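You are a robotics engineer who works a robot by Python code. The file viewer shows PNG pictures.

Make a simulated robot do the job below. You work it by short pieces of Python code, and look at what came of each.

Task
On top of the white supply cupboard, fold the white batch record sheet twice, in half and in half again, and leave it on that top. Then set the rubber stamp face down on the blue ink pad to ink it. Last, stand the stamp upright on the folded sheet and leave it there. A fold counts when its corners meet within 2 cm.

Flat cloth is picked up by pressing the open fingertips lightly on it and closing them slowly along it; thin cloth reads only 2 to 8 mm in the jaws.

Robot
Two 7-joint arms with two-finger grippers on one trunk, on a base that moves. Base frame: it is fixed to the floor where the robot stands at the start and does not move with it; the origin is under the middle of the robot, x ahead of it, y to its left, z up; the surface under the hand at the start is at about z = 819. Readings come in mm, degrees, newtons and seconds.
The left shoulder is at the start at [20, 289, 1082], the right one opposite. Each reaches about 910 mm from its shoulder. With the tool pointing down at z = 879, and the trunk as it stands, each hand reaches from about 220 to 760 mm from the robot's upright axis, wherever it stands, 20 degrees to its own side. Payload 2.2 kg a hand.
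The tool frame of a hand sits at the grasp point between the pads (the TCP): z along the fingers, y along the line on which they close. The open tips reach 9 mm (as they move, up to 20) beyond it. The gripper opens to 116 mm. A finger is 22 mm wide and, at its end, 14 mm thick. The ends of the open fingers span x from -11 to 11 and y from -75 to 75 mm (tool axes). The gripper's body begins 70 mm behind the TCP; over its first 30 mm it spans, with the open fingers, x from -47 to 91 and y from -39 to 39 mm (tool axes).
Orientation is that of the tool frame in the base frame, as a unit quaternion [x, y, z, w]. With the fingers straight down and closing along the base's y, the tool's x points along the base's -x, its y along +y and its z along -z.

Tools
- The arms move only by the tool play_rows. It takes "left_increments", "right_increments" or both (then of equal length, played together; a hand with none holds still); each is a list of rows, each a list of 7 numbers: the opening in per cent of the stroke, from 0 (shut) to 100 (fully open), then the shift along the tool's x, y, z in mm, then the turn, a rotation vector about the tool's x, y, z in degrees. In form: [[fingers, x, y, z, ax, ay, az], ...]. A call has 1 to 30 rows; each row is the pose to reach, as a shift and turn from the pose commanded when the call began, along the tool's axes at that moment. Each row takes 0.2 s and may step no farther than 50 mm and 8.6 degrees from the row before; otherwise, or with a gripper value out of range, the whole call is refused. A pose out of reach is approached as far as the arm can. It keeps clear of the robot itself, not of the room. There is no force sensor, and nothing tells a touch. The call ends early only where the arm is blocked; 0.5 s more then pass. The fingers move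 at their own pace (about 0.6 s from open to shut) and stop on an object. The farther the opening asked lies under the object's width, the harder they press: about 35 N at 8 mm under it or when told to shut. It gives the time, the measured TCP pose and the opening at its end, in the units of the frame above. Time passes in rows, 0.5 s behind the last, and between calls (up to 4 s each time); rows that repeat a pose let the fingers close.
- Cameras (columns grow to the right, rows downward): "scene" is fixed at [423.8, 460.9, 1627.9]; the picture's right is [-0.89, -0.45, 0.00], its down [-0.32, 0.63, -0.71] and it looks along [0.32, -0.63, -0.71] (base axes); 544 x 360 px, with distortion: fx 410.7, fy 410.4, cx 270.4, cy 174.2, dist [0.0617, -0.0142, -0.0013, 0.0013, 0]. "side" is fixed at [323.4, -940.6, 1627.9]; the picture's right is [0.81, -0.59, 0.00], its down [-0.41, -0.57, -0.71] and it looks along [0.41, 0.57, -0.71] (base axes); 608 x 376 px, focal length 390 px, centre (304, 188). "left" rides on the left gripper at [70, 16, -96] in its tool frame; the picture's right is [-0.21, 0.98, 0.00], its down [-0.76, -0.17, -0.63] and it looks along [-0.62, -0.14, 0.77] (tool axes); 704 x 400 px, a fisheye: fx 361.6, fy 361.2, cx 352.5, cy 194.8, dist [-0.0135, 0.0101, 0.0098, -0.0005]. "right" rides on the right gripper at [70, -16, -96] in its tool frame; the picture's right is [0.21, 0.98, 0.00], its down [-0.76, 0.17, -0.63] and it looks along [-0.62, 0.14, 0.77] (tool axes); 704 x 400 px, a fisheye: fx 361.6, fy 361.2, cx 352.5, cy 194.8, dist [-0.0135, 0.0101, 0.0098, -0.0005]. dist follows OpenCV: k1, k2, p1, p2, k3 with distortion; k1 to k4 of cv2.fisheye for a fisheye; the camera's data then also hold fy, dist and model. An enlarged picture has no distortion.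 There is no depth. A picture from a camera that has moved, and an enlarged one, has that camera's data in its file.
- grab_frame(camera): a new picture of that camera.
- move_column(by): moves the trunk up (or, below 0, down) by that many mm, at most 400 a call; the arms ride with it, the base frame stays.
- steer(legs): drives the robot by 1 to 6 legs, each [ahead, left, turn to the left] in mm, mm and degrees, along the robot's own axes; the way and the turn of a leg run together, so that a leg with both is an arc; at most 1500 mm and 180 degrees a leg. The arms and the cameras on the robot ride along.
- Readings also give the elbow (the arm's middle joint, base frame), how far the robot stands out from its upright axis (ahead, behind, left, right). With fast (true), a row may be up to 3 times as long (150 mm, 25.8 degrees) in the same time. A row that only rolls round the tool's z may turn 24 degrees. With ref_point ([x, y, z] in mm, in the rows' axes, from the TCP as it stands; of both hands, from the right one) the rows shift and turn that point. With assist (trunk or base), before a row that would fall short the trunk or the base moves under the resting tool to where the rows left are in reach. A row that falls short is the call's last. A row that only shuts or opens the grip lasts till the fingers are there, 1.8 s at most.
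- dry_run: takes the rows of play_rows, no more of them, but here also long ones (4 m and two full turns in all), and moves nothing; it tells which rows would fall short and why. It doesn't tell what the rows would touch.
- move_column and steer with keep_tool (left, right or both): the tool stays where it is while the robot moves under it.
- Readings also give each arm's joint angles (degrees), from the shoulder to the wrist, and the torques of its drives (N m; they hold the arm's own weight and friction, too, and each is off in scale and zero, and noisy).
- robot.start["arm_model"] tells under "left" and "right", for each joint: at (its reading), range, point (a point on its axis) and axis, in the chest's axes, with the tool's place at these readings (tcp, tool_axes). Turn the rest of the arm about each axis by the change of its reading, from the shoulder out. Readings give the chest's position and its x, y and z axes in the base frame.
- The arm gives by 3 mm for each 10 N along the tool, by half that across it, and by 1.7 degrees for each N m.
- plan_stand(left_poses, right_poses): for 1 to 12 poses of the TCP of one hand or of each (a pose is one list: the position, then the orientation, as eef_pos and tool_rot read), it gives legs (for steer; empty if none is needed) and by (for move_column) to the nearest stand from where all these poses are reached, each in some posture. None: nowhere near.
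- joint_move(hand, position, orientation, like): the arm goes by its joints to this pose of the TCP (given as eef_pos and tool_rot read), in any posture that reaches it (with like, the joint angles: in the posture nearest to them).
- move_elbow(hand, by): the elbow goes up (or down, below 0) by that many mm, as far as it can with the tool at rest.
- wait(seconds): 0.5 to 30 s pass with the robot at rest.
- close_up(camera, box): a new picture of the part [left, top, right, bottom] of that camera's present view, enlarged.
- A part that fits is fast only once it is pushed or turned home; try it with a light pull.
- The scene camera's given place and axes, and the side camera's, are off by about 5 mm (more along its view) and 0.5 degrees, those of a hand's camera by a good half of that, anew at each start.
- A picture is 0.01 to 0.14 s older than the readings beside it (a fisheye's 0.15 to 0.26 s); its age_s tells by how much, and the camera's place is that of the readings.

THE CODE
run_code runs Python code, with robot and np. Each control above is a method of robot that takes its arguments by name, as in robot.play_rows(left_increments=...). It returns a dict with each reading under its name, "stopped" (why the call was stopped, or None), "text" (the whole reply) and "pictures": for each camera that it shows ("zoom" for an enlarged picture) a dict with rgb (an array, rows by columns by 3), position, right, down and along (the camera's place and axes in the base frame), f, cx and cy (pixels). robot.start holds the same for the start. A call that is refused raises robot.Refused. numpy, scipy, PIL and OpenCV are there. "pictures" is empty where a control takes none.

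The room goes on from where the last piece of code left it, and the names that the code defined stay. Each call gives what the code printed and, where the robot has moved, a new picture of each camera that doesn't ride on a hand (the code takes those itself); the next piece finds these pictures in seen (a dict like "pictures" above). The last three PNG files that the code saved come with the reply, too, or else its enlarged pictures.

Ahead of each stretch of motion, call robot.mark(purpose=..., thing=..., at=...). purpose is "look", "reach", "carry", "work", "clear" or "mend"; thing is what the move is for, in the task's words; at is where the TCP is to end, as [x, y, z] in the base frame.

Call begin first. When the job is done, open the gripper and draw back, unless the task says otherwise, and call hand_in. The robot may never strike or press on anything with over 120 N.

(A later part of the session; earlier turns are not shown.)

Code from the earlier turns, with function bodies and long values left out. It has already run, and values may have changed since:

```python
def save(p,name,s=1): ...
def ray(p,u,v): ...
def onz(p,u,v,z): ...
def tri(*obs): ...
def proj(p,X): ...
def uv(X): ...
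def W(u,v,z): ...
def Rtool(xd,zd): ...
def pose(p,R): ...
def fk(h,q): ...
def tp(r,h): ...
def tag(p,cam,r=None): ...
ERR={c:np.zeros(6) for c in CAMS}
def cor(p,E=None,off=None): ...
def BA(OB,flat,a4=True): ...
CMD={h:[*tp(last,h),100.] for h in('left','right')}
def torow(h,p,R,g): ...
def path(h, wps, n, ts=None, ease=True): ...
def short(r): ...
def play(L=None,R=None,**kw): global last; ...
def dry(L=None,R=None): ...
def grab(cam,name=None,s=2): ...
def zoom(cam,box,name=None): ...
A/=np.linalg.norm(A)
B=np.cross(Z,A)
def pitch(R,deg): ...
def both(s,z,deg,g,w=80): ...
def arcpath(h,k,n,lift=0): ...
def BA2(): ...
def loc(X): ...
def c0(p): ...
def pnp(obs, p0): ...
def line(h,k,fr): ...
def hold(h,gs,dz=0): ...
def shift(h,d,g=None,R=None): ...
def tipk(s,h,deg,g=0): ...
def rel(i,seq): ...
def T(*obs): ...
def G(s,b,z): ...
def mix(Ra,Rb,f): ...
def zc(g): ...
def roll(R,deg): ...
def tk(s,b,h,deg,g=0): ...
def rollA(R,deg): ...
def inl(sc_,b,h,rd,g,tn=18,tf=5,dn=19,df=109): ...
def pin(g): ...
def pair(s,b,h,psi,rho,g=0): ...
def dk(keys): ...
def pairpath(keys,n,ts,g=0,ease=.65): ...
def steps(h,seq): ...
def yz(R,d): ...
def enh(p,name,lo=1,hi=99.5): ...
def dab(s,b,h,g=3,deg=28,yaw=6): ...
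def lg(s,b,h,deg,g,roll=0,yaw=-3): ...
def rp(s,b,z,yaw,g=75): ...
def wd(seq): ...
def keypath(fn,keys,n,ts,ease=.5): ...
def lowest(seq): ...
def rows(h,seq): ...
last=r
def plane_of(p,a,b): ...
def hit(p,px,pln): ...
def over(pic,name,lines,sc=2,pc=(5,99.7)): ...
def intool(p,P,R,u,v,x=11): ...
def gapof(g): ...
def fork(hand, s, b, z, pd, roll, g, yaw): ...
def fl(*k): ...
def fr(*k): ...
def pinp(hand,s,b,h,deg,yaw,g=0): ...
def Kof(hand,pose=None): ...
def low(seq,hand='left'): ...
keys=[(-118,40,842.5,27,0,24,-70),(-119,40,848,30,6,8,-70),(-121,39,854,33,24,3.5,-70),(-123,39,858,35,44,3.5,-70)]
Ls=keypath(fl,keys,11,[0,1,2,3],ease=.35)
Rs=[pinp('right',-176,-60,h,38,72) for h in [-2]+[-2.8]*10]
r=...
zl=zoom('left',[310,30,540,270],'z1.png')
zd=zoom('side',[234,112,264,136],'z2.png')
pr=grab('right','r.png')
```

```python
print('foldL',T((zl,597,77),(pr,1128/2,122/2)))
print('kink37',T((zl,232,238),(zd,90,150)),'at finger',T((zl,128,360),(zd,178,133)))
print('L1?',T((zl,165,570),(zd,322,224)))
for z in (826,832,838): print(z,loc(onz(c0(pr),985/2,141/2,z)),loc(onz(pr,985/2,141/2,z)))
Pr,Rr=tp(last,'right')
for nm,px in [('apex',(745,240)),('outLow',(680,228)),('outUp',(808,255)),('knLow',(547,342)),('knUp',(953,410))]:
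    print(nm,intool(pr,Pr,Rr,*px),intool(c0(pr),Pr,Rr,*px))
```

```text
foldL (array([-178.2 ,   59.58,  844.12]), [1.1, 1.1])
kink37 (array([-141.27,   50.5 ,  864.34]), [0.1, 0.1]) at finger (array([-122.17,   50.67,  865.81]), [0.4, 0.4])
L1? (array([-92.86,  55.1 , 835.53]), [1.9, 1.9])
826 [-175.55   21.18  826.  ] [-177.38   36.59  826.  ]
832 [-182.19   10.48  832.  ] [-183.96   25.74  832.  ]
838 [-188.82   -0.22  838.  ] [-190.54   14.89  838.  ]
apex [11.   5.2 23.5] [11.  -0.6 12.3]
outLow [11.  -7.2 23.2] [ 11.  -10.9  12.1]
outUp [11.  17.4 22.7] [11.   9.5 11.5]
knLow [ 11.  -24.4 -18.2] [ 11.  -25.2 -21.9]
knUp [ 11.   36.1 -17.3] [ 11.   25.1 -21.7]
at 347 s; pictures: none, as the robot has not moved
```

```python
def pR(s,b,h,deg=38,yaw=72,g=0): return pinp('right',s,b,h,deg,yaw,g)
Rs=keypath(pR,[(-176,-60,-2.8),(-179,-52,16),(-184,-12,32),(-183,10,24),(-179,14,-1.5)],12,[0,.8,2,2.8,4],ease=.4)
print(steps('right',Rs));r=dry(R=Rs)
if 'every row is in reach' in r['text']:
    robot.mark(purpose='work',thing='batch record sheet',at=[float(x) for x in Rs[-1][0]])
    r=play(R=Rs)
    pl=grab('left','l.png');pr=grab('right','r.png');zd=zoom('side',[222,105,278,160],'z3.png')
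```

```text
(np.float64(16.1), np.float64(0.0))
every row is in reach
left [795.8  64.  861.6] err [-0.77  0.35  2.08] rot err [ 0.13 -0.08  0.36] gap 2.7 q [114.1, -8.5, -16.5, 77.7, -103.3, 91.9, 171.8] tq [29.35, 2.38, -1.1, -7.64, 0.54, 1.04, 0.11]
right [715.2  48.1 841.9] err [-0.87  1.69  3.21] rot err [ 0.12 -0.28  0.21] gap 0.0 q [129.8, -12.2, 35.2, 103.2, -32.6, 4.6, 85.6] tq [21.36, 6.89, 2.19, -4.51, -0.19, 0.17, -0.05]
stopped None clock 349.9 chest [232.3, 71.8, 1065.3]
at 350 s; pictures: scene, side, l.png, r.png, z3.png
```

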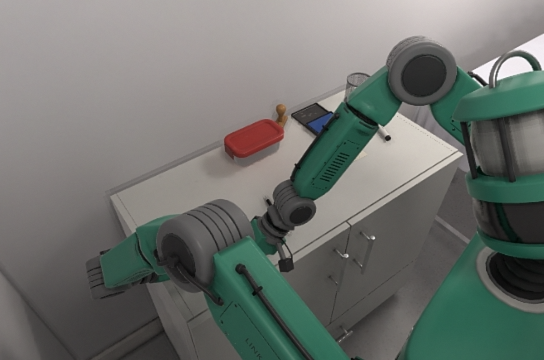

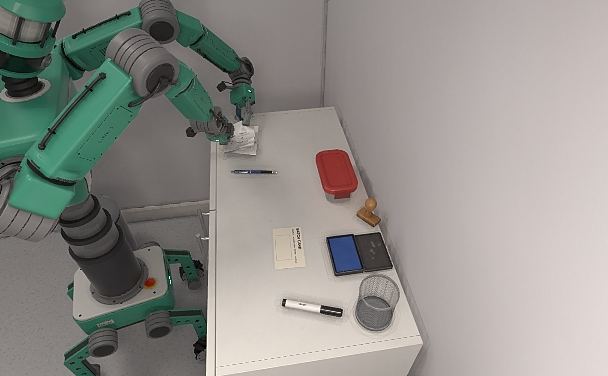

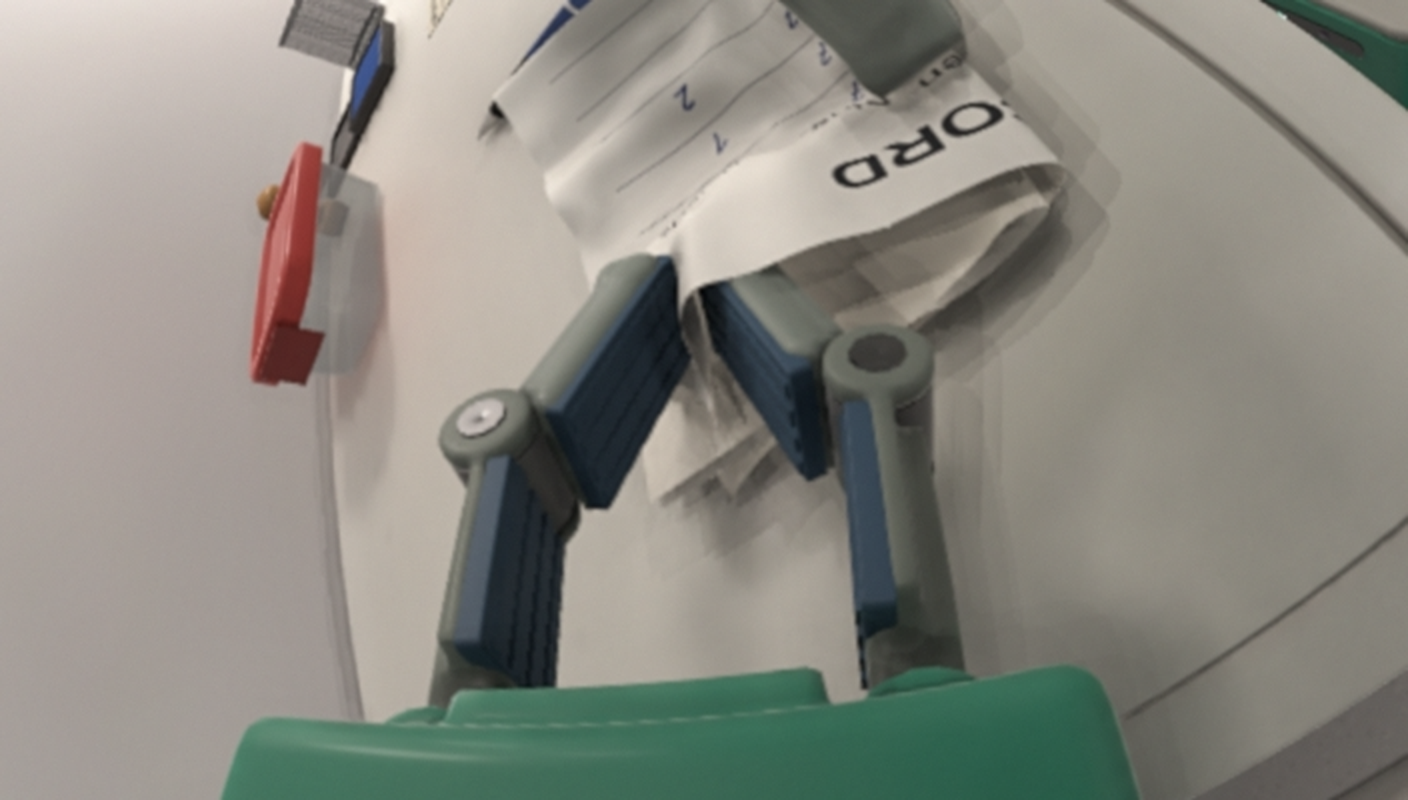

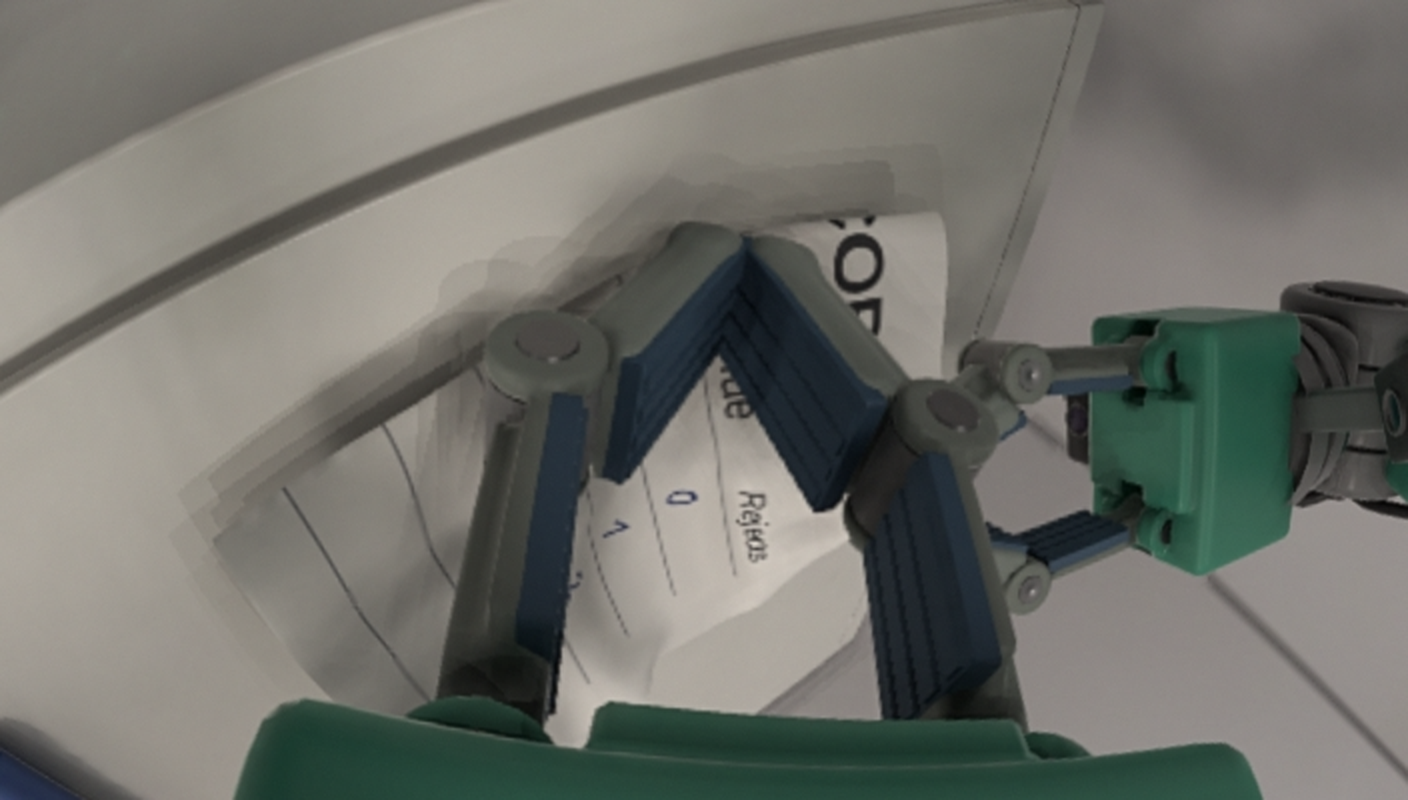

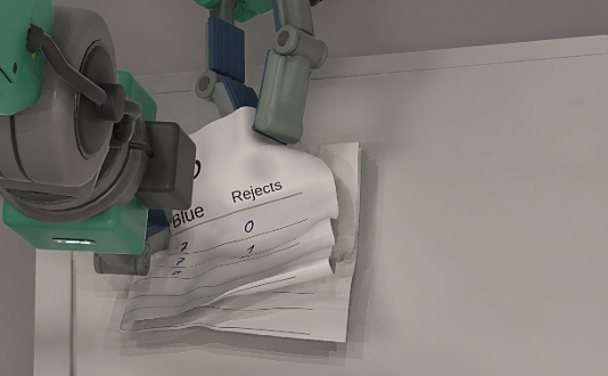

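```python
keys=[(-123,39,858,35,44,3.5,-70),(-121,40,854,33,28,12,-70),(-120,45,848,30,12,20,-70),(-124,60,846,28,2,24,-70),(-132,88,852,28,0,24,-70)]
Ls=keypath(fl,keys,12,[0,1,2,3,4.1],ease=.35)
Rs=keypath(pR,[(-179,14,-1.5),(-181,10,18),(-190,-30,48)],6,[0,1,2.6])
Lf=Ls+[Ls[-1]]*5;Rf=[tuple(CMD['right'])]*11+Rs
print(low(Ls),steps('left',Ls));r=dry(Lf,Rf)
if 'every row is in reach' in r['text']:
    robot.mark(purpose='clear',thing='batch record sheet',at=[float(x) for x in Ls[-1][0]])
    r=play(Lf,Rf);print(uv(r['left_elbow']))
    pl=grab('left','l.png');zs=zoom('scene',[180,222,255,287],'z1.png');zd=zoom('side',[218,108,274,163],'z3.png')
```

```text
[17, 17, 16, 16, 15, 14, 14, 14, 15, 17, 19, 21] (np.float64(8.8), np.float64(6.7))
every row is in reach
left [800.6 108.  874.2] err [-0.79 -0.82  1.57] rot err [0.   0.25 0.19] gap 25.5 q [124.9, -6.3, -17.2, 100.2, -89.2, 77.9, 118.9] tq [24.36, 2.28, -1.17, -5.72, 0.37, 1.04, 0.08]
right [687.   11.2 889.3] err [-1.83  1.05  1.11] rot err [ 0.02 -0.24  0.19] gap 0.0 q [137.0, -4.3, 36.6, 112.2, -32.6, 2.7, 83.7] tq [21.98, 7.63, 4.08, -7.0, -0.18, 0.7, -0.06]
stopped None clock 353.8 chest [232.0, 71.7, 1065.3]
[ 454.68  479.03 1247.2 ]
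at 354 s; pictures: scene, side, l.png, z1.png, z3.png
```

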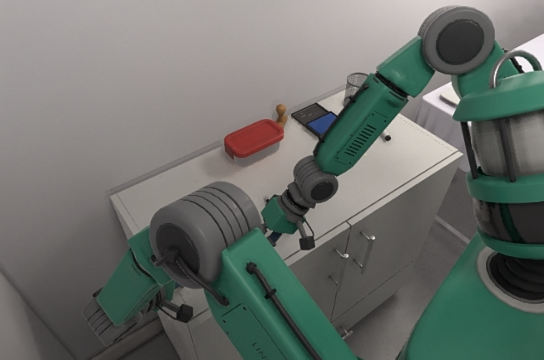

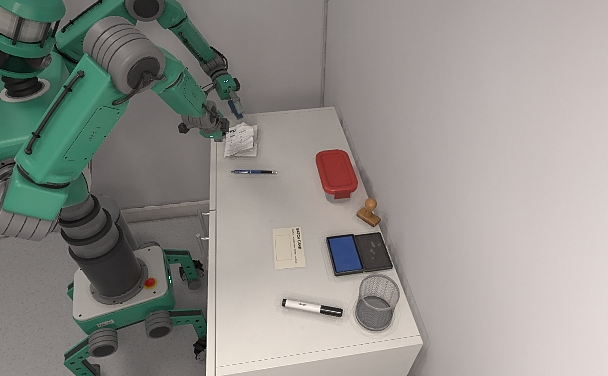

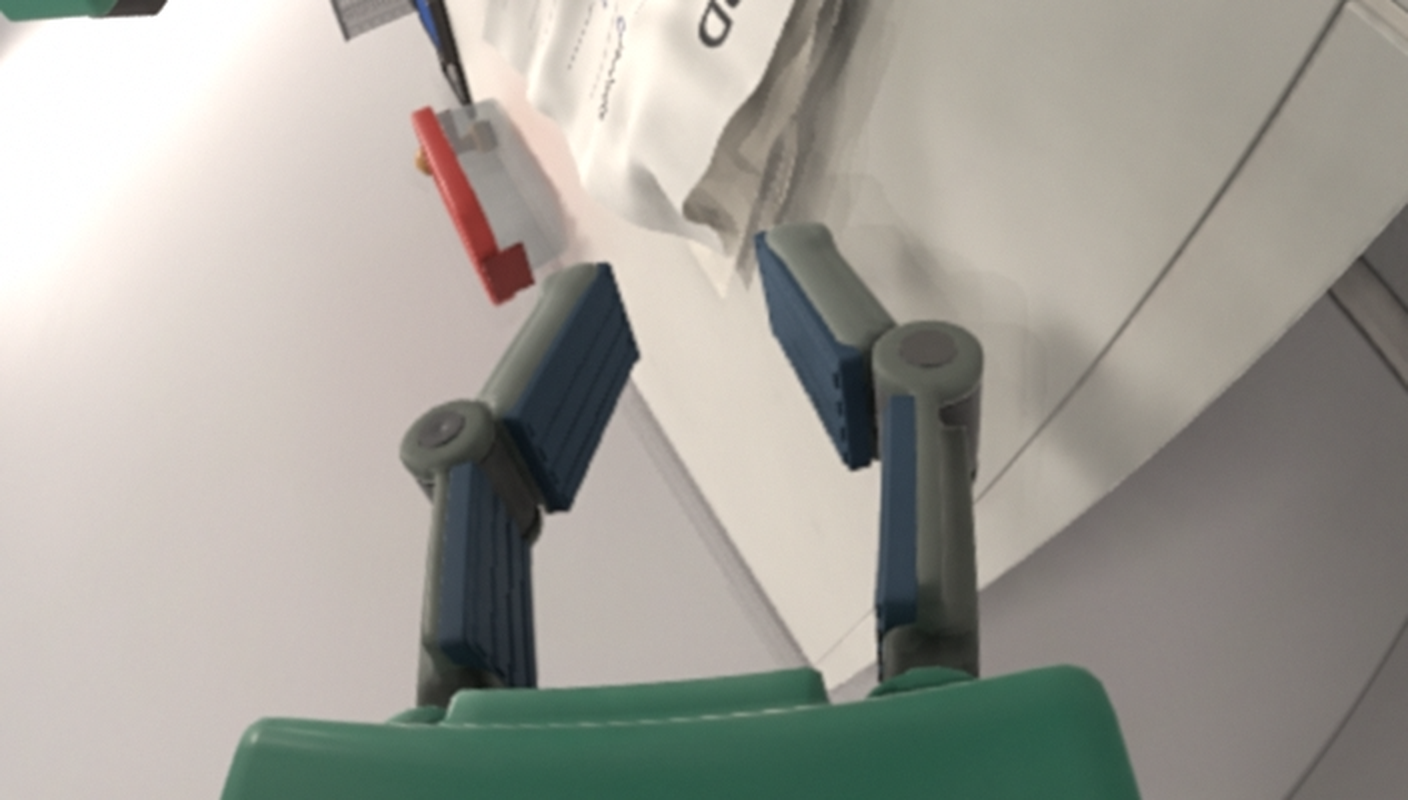

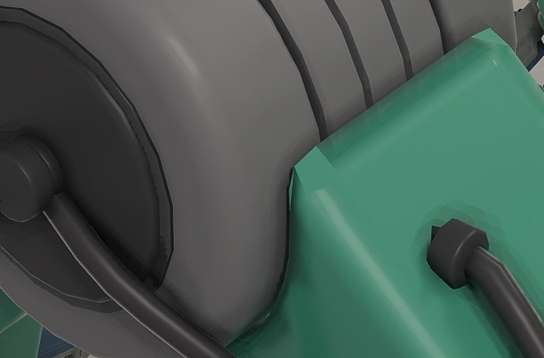

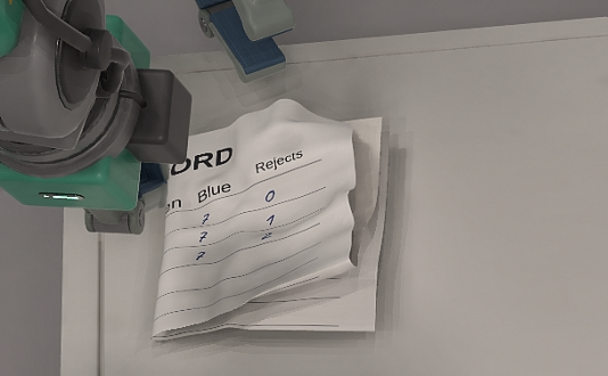

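```python
zl=zoom('left',[275,40,415,170],'z1.png')
zd2=zoom('side',[232,118,264,142],'z2.png')
pr=grab('right','r.png')
```

```text
at 354 s; pictures: z1.png, z2.png, r.png
```

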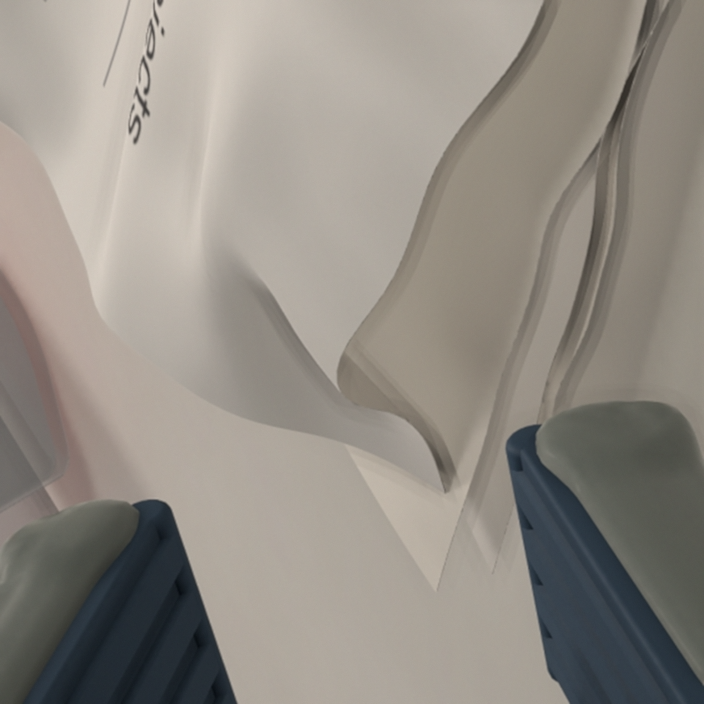

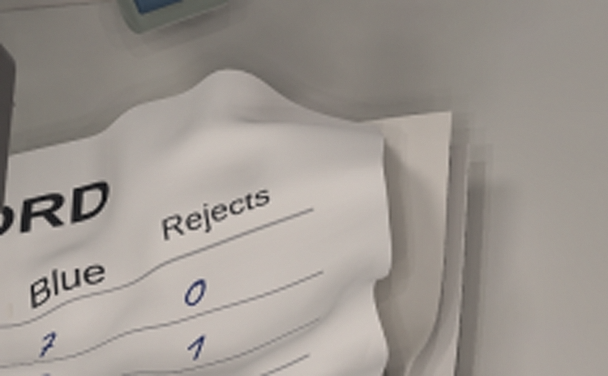

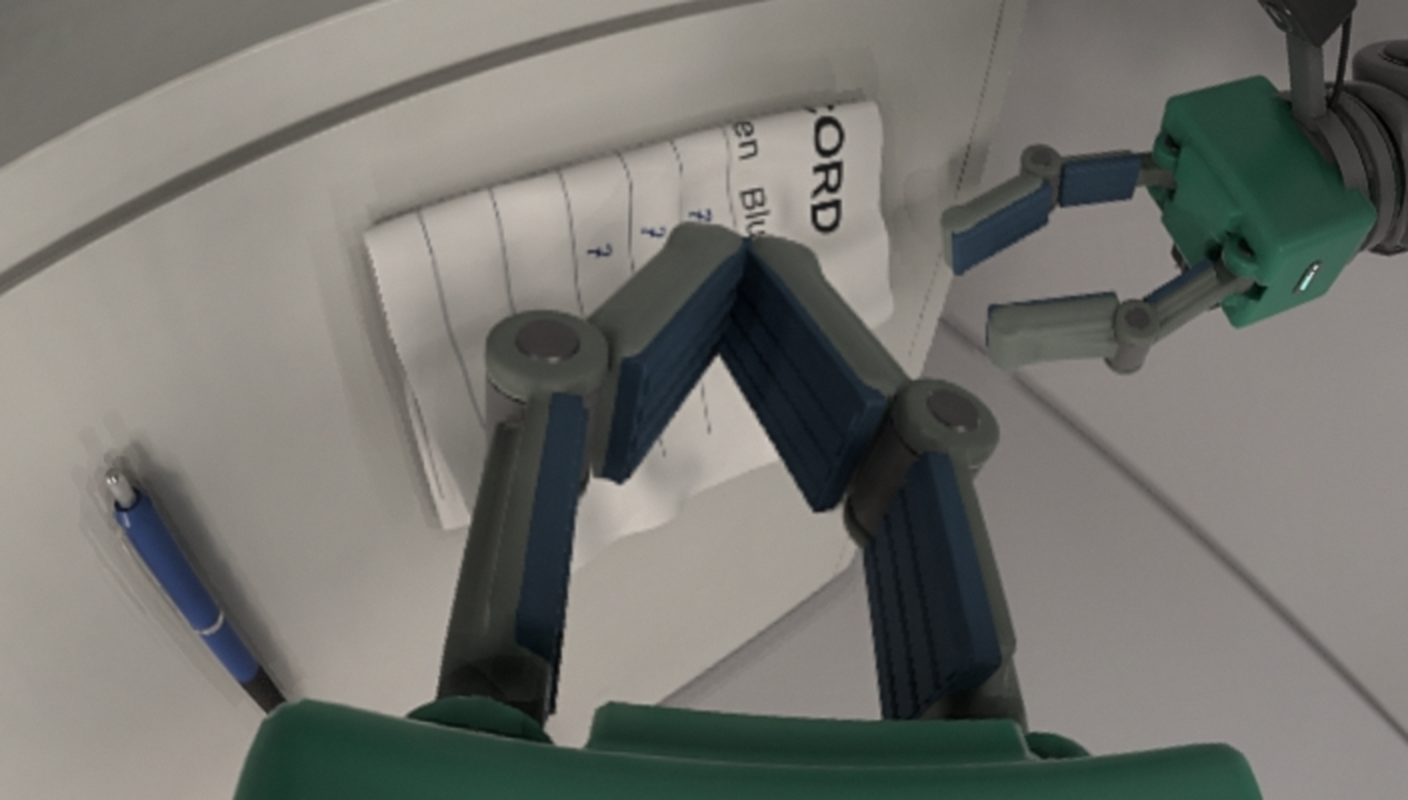

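```python
print('L2',T((zl,437,591),(zd2,452,112)))
print('L3',T((zl,493,574),(zd2,469,143)))
print('ridge',T((zl,338,378),(zd2,228,69)))
for z in (832,835,838): print('L1 at',z,loc(onz(c0(zl),445,492,z)),proj(c0(zd2),onz(c0(zl),445,492,z)))
print('tubeU',T((pl,484/2,37/2),(zd,353,266)),'tubeL',loc(onz(c0(zd),375,331,821)),loc(onz(c0(pr),443/2,530/2,821)))
print('foldR',loc(onz(c0(zd),152,339,822)),loc(onz(c0(pr),365/2,232/2,823)))
print('foldL',loc(onz(c0(pr),875/2,101/2,826)))
```

```text
L2 (array([-68.74,  49.74, 840.94]), [1.9, 1.9])
L3 (array([-65.81,  48.95, 832.77]), [1.9, 1.9])
ridge (array([-114.63,   56.83,  854.52]), [2.1, 2.1])
L1 at 832 [-64.47  35.25 832.  ] [[488.8  174.17]]
L1 at 835 [-70.88  40.43 835.  ] [[454.79 152.76]]
L1 at 838 [-77.29  45.62 838.  ] [[420.79 131.35]]
tubeU (array([-98.13, -87.14, 860.15]), [3.0, 3.0]) tubeL [-94.18 -90.51 821.  ] [-95.53 -87.2  821.  ]
foldR [-195.32  -74.65  822.  ] [-196.4   -69.73  823.  ]
foldL [-174.94   69.19  826.  ]
at 354 s; pictures: none, as the robot has not moved
```

```python
O=np.array([-195.5,-73.]);ea=np.array([.989,-.148]);eb=np.array([.148,.989])
def pk(a,b): return tuple(O+a*ea+b*eb)
def pL(s,b,h,deg=38,yaw=-80,g=0): return pinp('left',s,b,h,deg,yaw,g)
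penA,penB=np.array([-180,-143,825.]),np.array([-40,-178,825.])
def pen_clear(seq):
    out=[]
    for p_,R_,g in seq:
        y=gapof(g)/2
        P=[(x,yy,z) for x in np.linspace(-47,30,6) for yy in np.linspace(-39,39,5) for z in(-70,-85,-100)]+[(x,sy*(36.5+y*.65),-17) for x in(-11,11) for sy in(-1,1)]+[(x,sy*(11.5+y),18) for x in(-11,11) for sy in(-1,1)]
        Q=np.array([loc(p_+R_.apply(x)) for x in P]);t=np.clip((Q-penA)@(penB-penA)/np.sum((penB-penA)**2),0,1)
        out.append(int(np.min(np.linalg.norm(Q-(penA+t[:,None]*(penB-penA)),axis=1))-6))
    return out
K0=Kof('right');print(K0,Kof('left'))
kA=[(K0[0],K0[1],K0[2],52,0,0,72),(*pk(25,5),882,46,0,12,68),(*pk(66,-12),868,38,0,22,63),(*pk(74,-10),845,35,0,24,62)]
RA=keypath(fr,kA,12,[0,1,2,2.9])
print(np.degrees((fr(*kA[0])[1]*CMD['right'][1].inv()).magnitude()))
kB=[kA[-1],(*pk(73,6),843,34,0,24,62),(*pk(64,22),843,35,0,24,62)]
RB=keypath(fr,kB,6,[0,1,2])
kC=[kB[-1],(*pk(63,22),846,37,6,8,62),(*pk(62,22),850,40,25,4.5,62),(*pk(61,22),853,42,46,4.5,62)]
RC=keypath(fr,kC,11,[0,1,2,3],ease=.35)
for S in(RA,RB,RC): print(low(S),pen_clear(S))
Lpin=pL(*pk(-4,36),-2)
L0=CMD['left'][1]
LA=path('left',[(G(-178,92,885),mix(L0,Lpin[1],.45),14),pL(*pk(-8,70),34,g=3),pL(*pk(-4,38),18),Lpin],12,[1,2,2.7,3.4])
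print(steps('left',LA),steps('right',RA),low(LA))
r=dry(LA+[LA[-1]]*17,RA+RB+RC)
```

```text
[-197.55  -17.65  872.83] [-132.   88.  852.]
0.0
[50, 53, 55, 56, 55, 51, 45, 40, 34, 27, 22, 17] [76, 69, 62, 58, 54, 47, 40, 33, 27, 20, 15, 11]
[16, 15, 15, 15, 15, 15] [12, 16, 21, 27, 32, 36]
[15, 16, 16, 16, 16, 15, 14, 14, 13, 13, 12] [35, 35, 34, 34, 33, 29, 24, 20, 15, 11, 8]
(np.float64(44.0), np.float64(5.3)) (np.float64(16.2), np.float64(3.2)) [26, 32, 36, 39, 39, 37, 32, 24, 16, 8, 2, -2]
every row is in reach
at 354 s; pictures: scene, side
```

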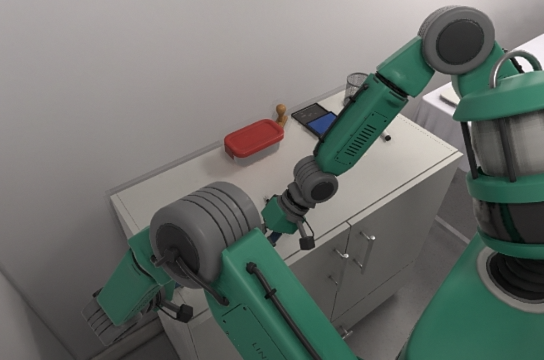

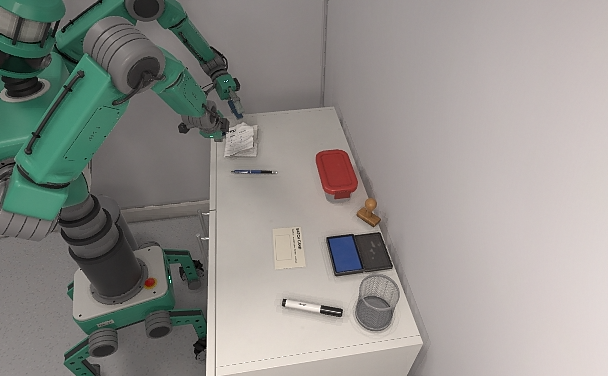

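```python
kA=[(K0[0],K0[1],K0[2],52,0,0,72),(*pk(25,3),882,46,0,12,68),(*pk(66,-13),868,39,0,22,63),(*pk(74,-10),847,37,0,24,62)]
RA=keypath(fr,kA,13,[0,1,2,2.9]);RA=RA+[RA[-1]]*2
LA=path('left',[(G(-178,92,885),mix(L0,Lpin[1],.45),14),pL(*pk(-8,70),34,g=3),pL(*pk(-4,38),18),Lpin],15,[1,2,2.8,3.5])
print(steps('left',LA),steps('right',RA),pen_clear(RA));r=dry(LA,RA)
if 'every row is in reach' in r['text']:
    robot.mark(purpose='mend',thing='batch record sheet',at=[float(x) for x in RA[-1][0]])
    r=play(LA,RA);print(uv(r['left_elbow']))
    pl=grab('left','l.png');pr=grab('right','r.png');zd=zoom('side',[205,110,285,180],'z3.png')
```

```text
(np.float64(35.7), np.float64(4.4)) (np.float64(14.8), np.float64(2.8)) [76, 69, 63, 58, 55, 50, 44, 38, 32, 27, 22, 17, 14, 14, 14]
every row is in reach
left [684.5   9.1 842.2] err [-0.16 -0.88  4.01] rot err [-0.19 -0.03  0.03] gap 0.0 q [135.8, -9.4, 9.9, 111.5, -105.3, 37.8, 128.2] tq [20.31, 6.26, 1.5, -4.67, -0.01, 0.33, 0.09]
right [725.8 -86.  870.4] err [-1.82 -0.13  1.28] rot err [-0.01 -0.06  0.02] gap 26.0 q [131.2, 3.5, 24.7, 115.7, -37.2, 25.8, 82.8] tq [24.91, 3.07, 3.87, -4.48, -0.12, 1.05, -0.1]
stopped None clock 358.0 chest [231.9, 69.3, 1067.6]
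[ 420.99  436.91 1302.8 ]
at 358 s; pictures: scene, side, l.png, r.png, z3.png
```

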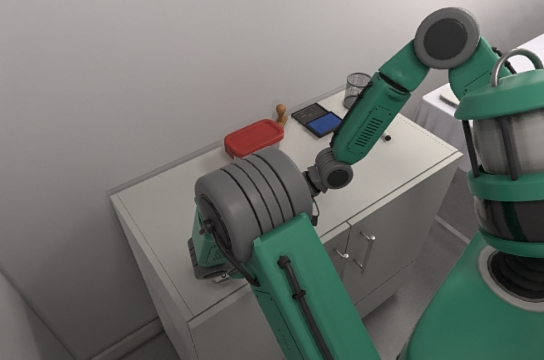

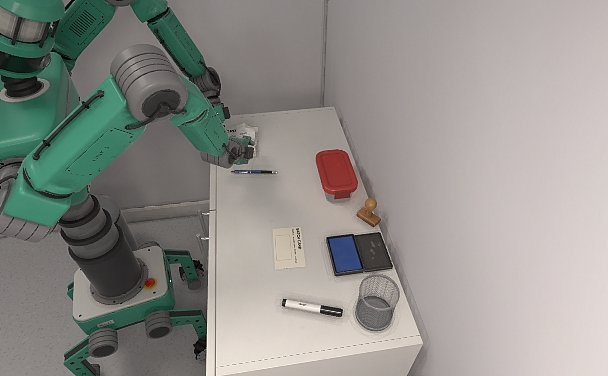

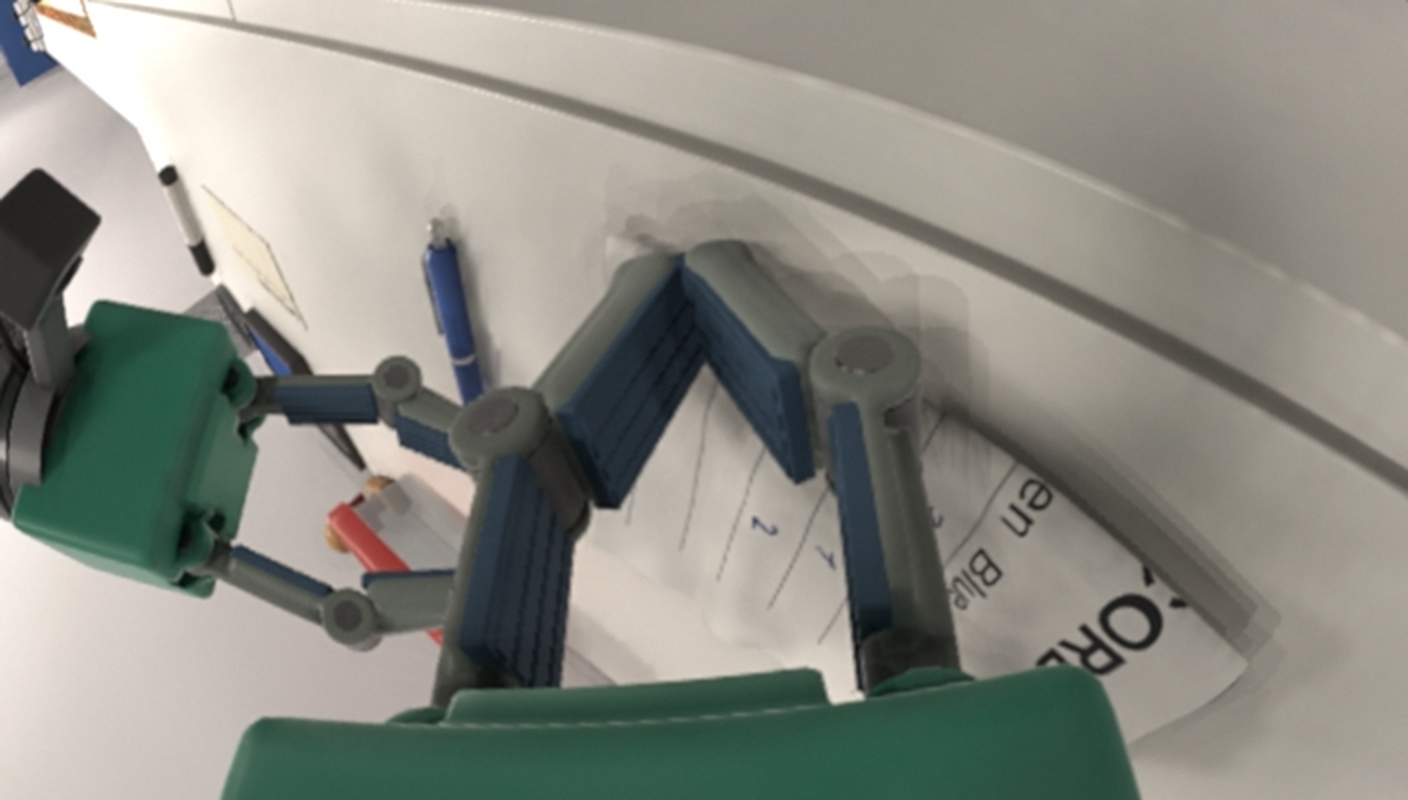

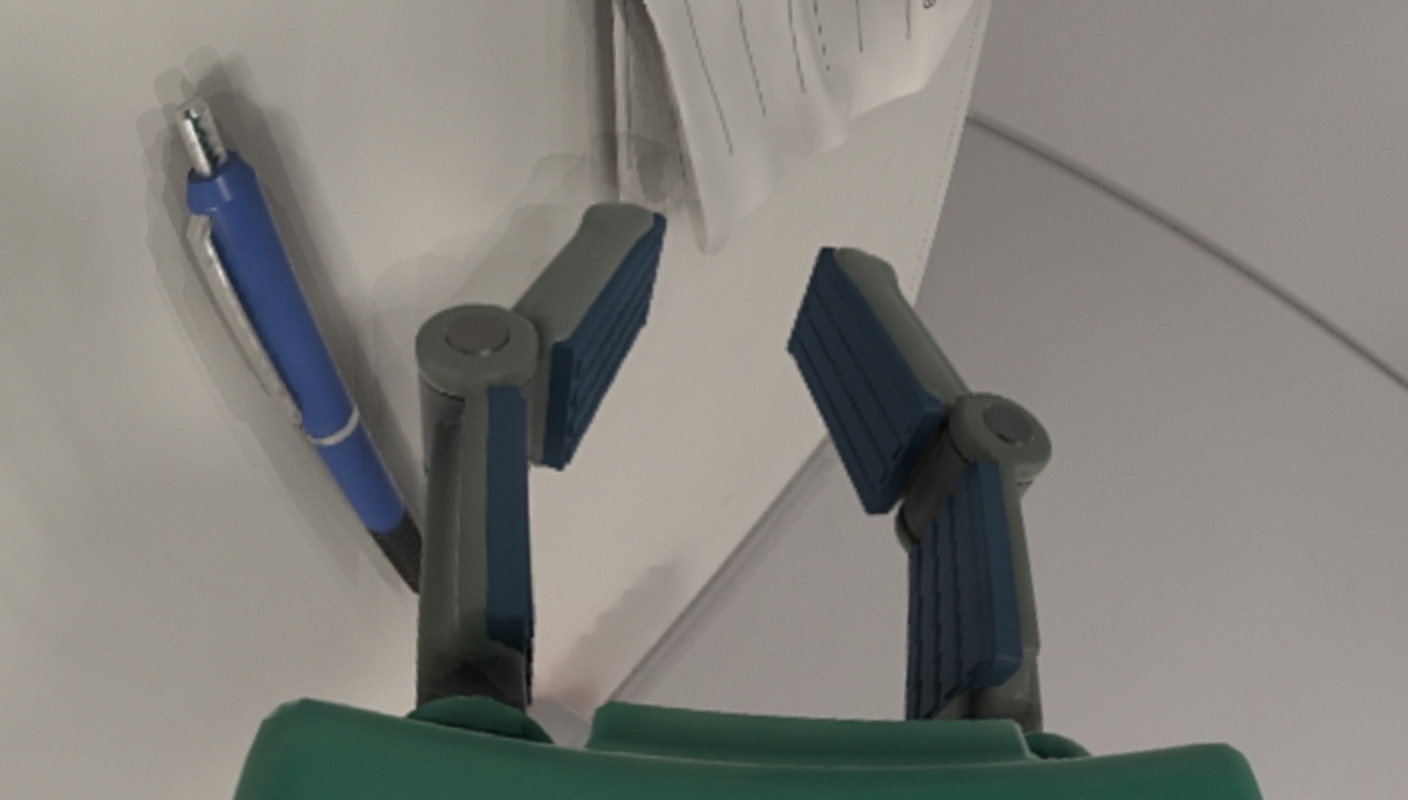

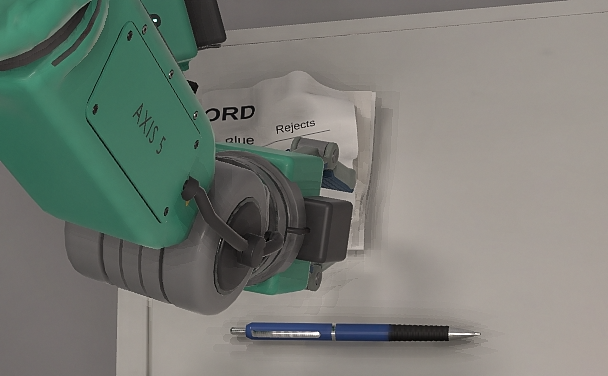

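```python
from scipy.optimize import least_squares
Pr,Rr=tp(last,'right')
obsF=[((11,0,18),(745,240)),((12,-26,-16.5),(547,342)),((12,26,-16.5),(953,410)),((11,-13.4,20.5),(664,217)),((11,13.4,20.5),(824,249)),((12,-34.4,-17.8),(477,333)),((12,34.4,-17.8),(1006,422)),((-11,13.4,20.5),(789,348)),((-11,-13.4,20.5),(645,320))]
def resF(e3):
    E=dict(ERR);E['right']=np.r_[e3,ERR['right'][3:]]
    q=cor(pr,E,np.zeros(3))
    return np.concatenate([proj(q,Pr+Rr.apply(X))[0]-np.array(px)/2 for X,px in obsF])
sol=least_squares(resF,ERR['right'][:3]);print(sol.x,np.round(sol.fun,1))
ERRold=dict(ERR);ERR['right']=np.r_[sol.x,ERR['right'][3:]]
def onb(p,u,v,bp=0):
    o,d=ray(c0(p),u,v);n=eb[0]*A+eb[1]*B;x0=G(*pk(0,bp),0);X=loc(o+d*((x0-o)@n)/(d@n));return np.r_[(X[:2]-O)@ea,(X[:2]-O)@eb,X[2]].round(1)
def topk(X): return np.r_[(X[:2]-O)@ea,(X[:2]-O)@eb,X[2]].round(1)
print('pen',loc(onz(c0(pr),190/2,102/2,825)),loc(onz(c0(zd),231,330,825)))
print('lower tube',topk(loc(onz(c0(pr),620/2,195/2,822))),topk(loc(onz(c0(pr),614/2,20/2,826))),topk(loc(onz(c0(zd),363,249,821))))
for bp in(-2,2,6): print(bp,[onb(pr,u/2,v/2,bp) for u,v in[(706,252),(685,150),(665,60),(643,0)]])
print('K',topk(Kof('right',(Pr,Rr,24))))
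zr=zoom('right',[285,0,435,140],'z1.png')
```

```text
[-7.9  -1.45 10.75] [ 0.9  1.7 -0.4 -4.  -0.2 -2.9  0.6  2.  -0.   1.7 -1.  -2.   1.3 -0.9
 -0.3  3.7 -0.8  5. ]
pen [-178.64 -139.31  825.  ] [-177.63 -148.15  825.  ]
lower tube [ 89.1   3.5 822. ] [ 47.6   2.4 826. ] [101.5  -1.9 821. ]
-2 [array([ 85.2,  -2. , 848.9]), array([ 64.5,  -2. , 844.6]), array([ 48.8,  -2. , 841. ]), array([ 39.5,  -2. , 837.2])]
2 [array([ 90.2,   2. , 845.7]), array([ 68.3,   2. , 841.1]), array([ 51.7,   2. , 837.4]), array([ 41.9,   2. , 833.3])]
6 [array([ 95.1,   6. , 842.5]), array([ 72.2,   6. , 837.7]), array([ 54.7,   6. , 833.7]), array([ 44.4,   6. , 829.4])]
K [ 72.5 -11.1 848.3]
at 358 s; pictures: z1.png
```

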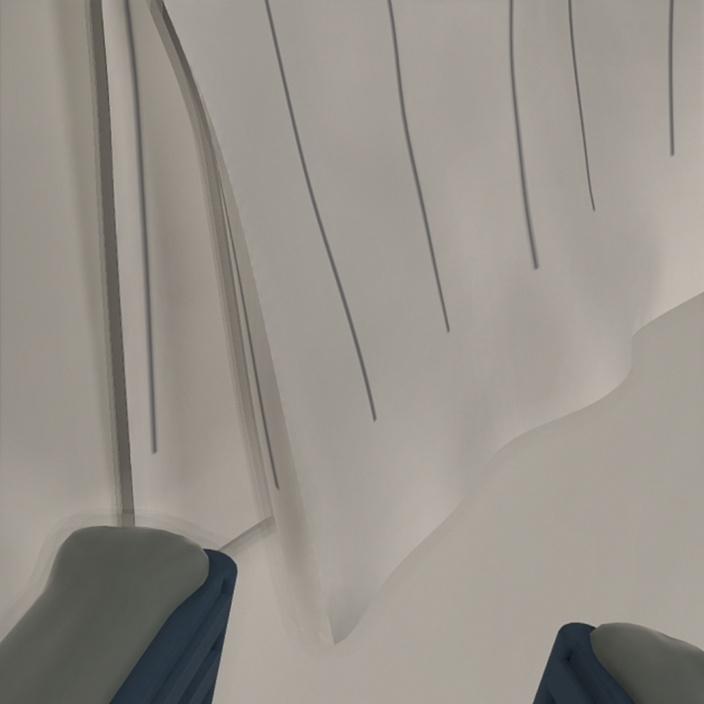

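```python
Ls=[pL(*pk(-4,36),h) for h in (3,9,13)]
robot.mark(purpose='mend',thing='batch record sheet',at=[float(x) for x in Ls[-1][0]])
r=play(Ls)
pr=grab('right','r.png');zr=zoom('right',[285,0,435,140],'z1.png');zd=zoom('side',[225,118,270,160],'z3.png')
```

```text
left [684.4   9.  854.8] err [-0.26 -0.98  1.61] rot err [-0.06  0.13 -0.16] gap 0.0 q [137.9, -10.1, 9.5, 111.8, -106.4, 39.4, 130.4] tq [21.16, 7.37, 1.38, -6.01, 0.15, 0.65, 0.03]
right [725.5 -85.2 870.6] err [-2.12  0.67  1.48] rot err [-0.01 -0.06  0.02] gap 26.0 q [131.2, 3.6, 24.8, 115.6, -37.3, 25.6, 82.9] tq [24.37, 3.42, 3.9, -5.51, -0.2, 0.98, -0.01]
stopped None clock 359.4 chest [232.2, 69.3, 1067.6]
at 359 s; pictures: scene, side, r.png, z1.png, z3.png
```

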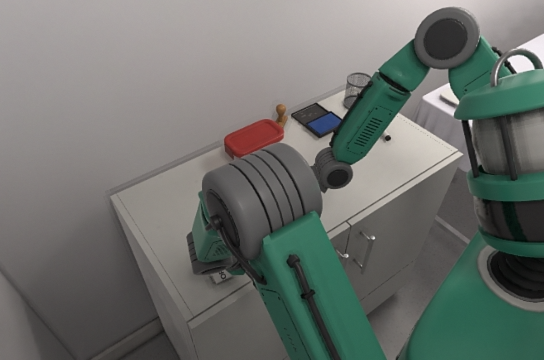

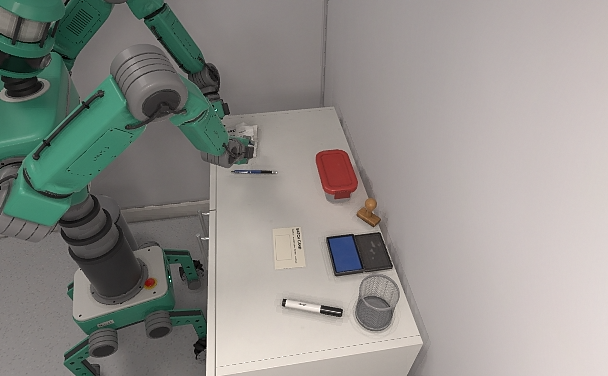

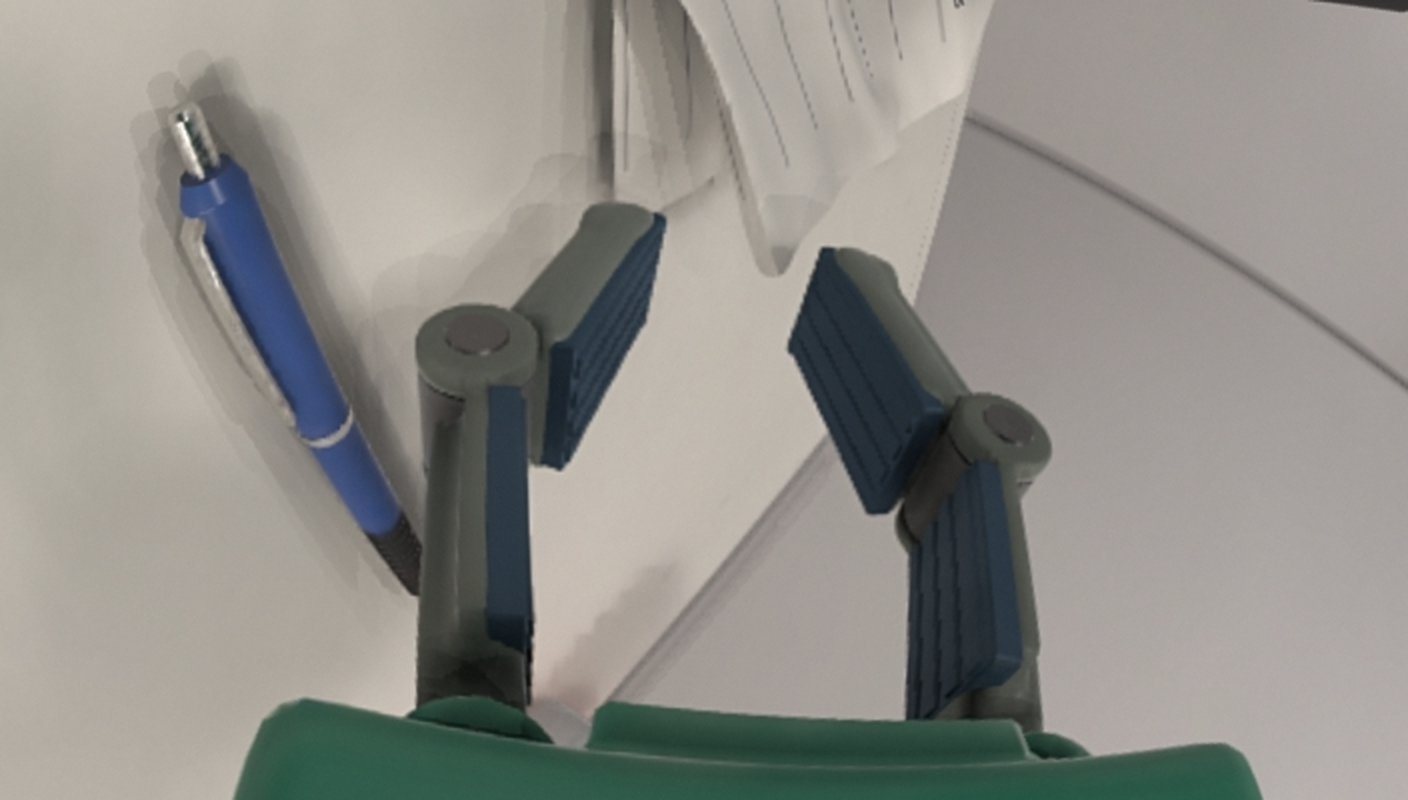

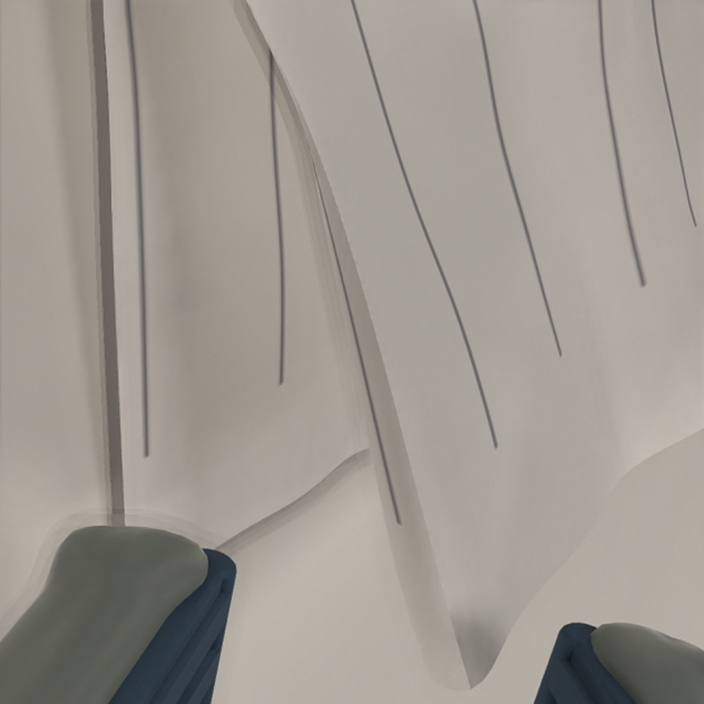

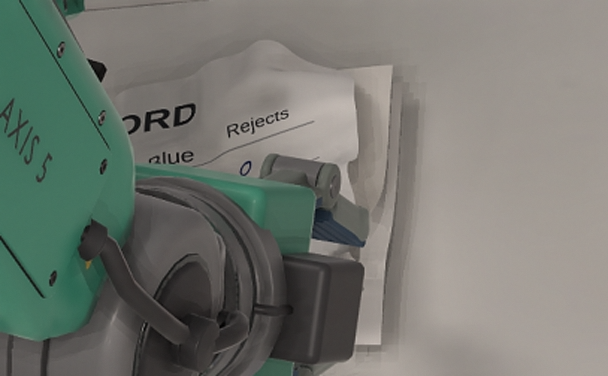

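```python
print([onb(pr,u/2,v/2,3) for u,v in[(768,274),(742,200),(720,110),(700,40)]])
kB=[kA[-1],(*pk(76,-1),841.5,35,0,24,62),(*pk(75,12),841,34,0,24,62),(*pk(65,24),842,34,0,24,62)]
RB=keypath(fr,kB,9,[0,1,2,3.6],ease=.3)
Ls=[pL(*pk(-4,36),h) for h in (13,13,12,8,3,-1,-1.8,-1.8,-1.8)]
print(low(RB),pen_clear(RB));r=dry(Ls,RB)
if 'every row is in reach' in r['text']:
    robot.mark(purpose='mend',thing='batch record sheet',at=[float(x) for x in RB[-1][0]])
    r=play(Ls,RB)
    pl=grab('left','l.png');pr=grab('right','r.png');zd=zoom('side',[215,115,280,175],'z3.png')
```

```text
[array([ 89.8,   3. , 862.1]), array([ 75.9,   3. , 855.7]), array([ 59.7,   3. , 850.8]), array([ 48.3,   3. , 846.8])]
[17, 14, 13, 13, 13, 13, 13, 13, 14] [13, 13, 16, 21, 27, 31, 34, 36, 37]
every row is in reach
left [684.4  10.  842.4] err [-0.26  0.02  4.01] rot err [-0.19 -0.07 -0.08] gap 0.0 q [135.8, -9.0, 10.0, 111.5, -105.7, 37.6, 128.3] tq [19.71, 6.63, 1.43, -4.6, 0.0, 0.33, 0.1]
right [735.7 -52.8 865.2] err [-1.06  0.09  1.52] rot err [-0.12  0.06  0.16] gap 26.0 q [129.1, -0.9, 26.1, 113.6, -32.8, 30.1, 81.4] tq [24.55, 5.09, 3.22, -4.69, -0.33, 1.1, -0.04]
stopped None clock 361.7 chest [232.0, 69.5, 1067.6]
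at 362 s; pictures: scene, side, l.png, r.png, z3.png
```

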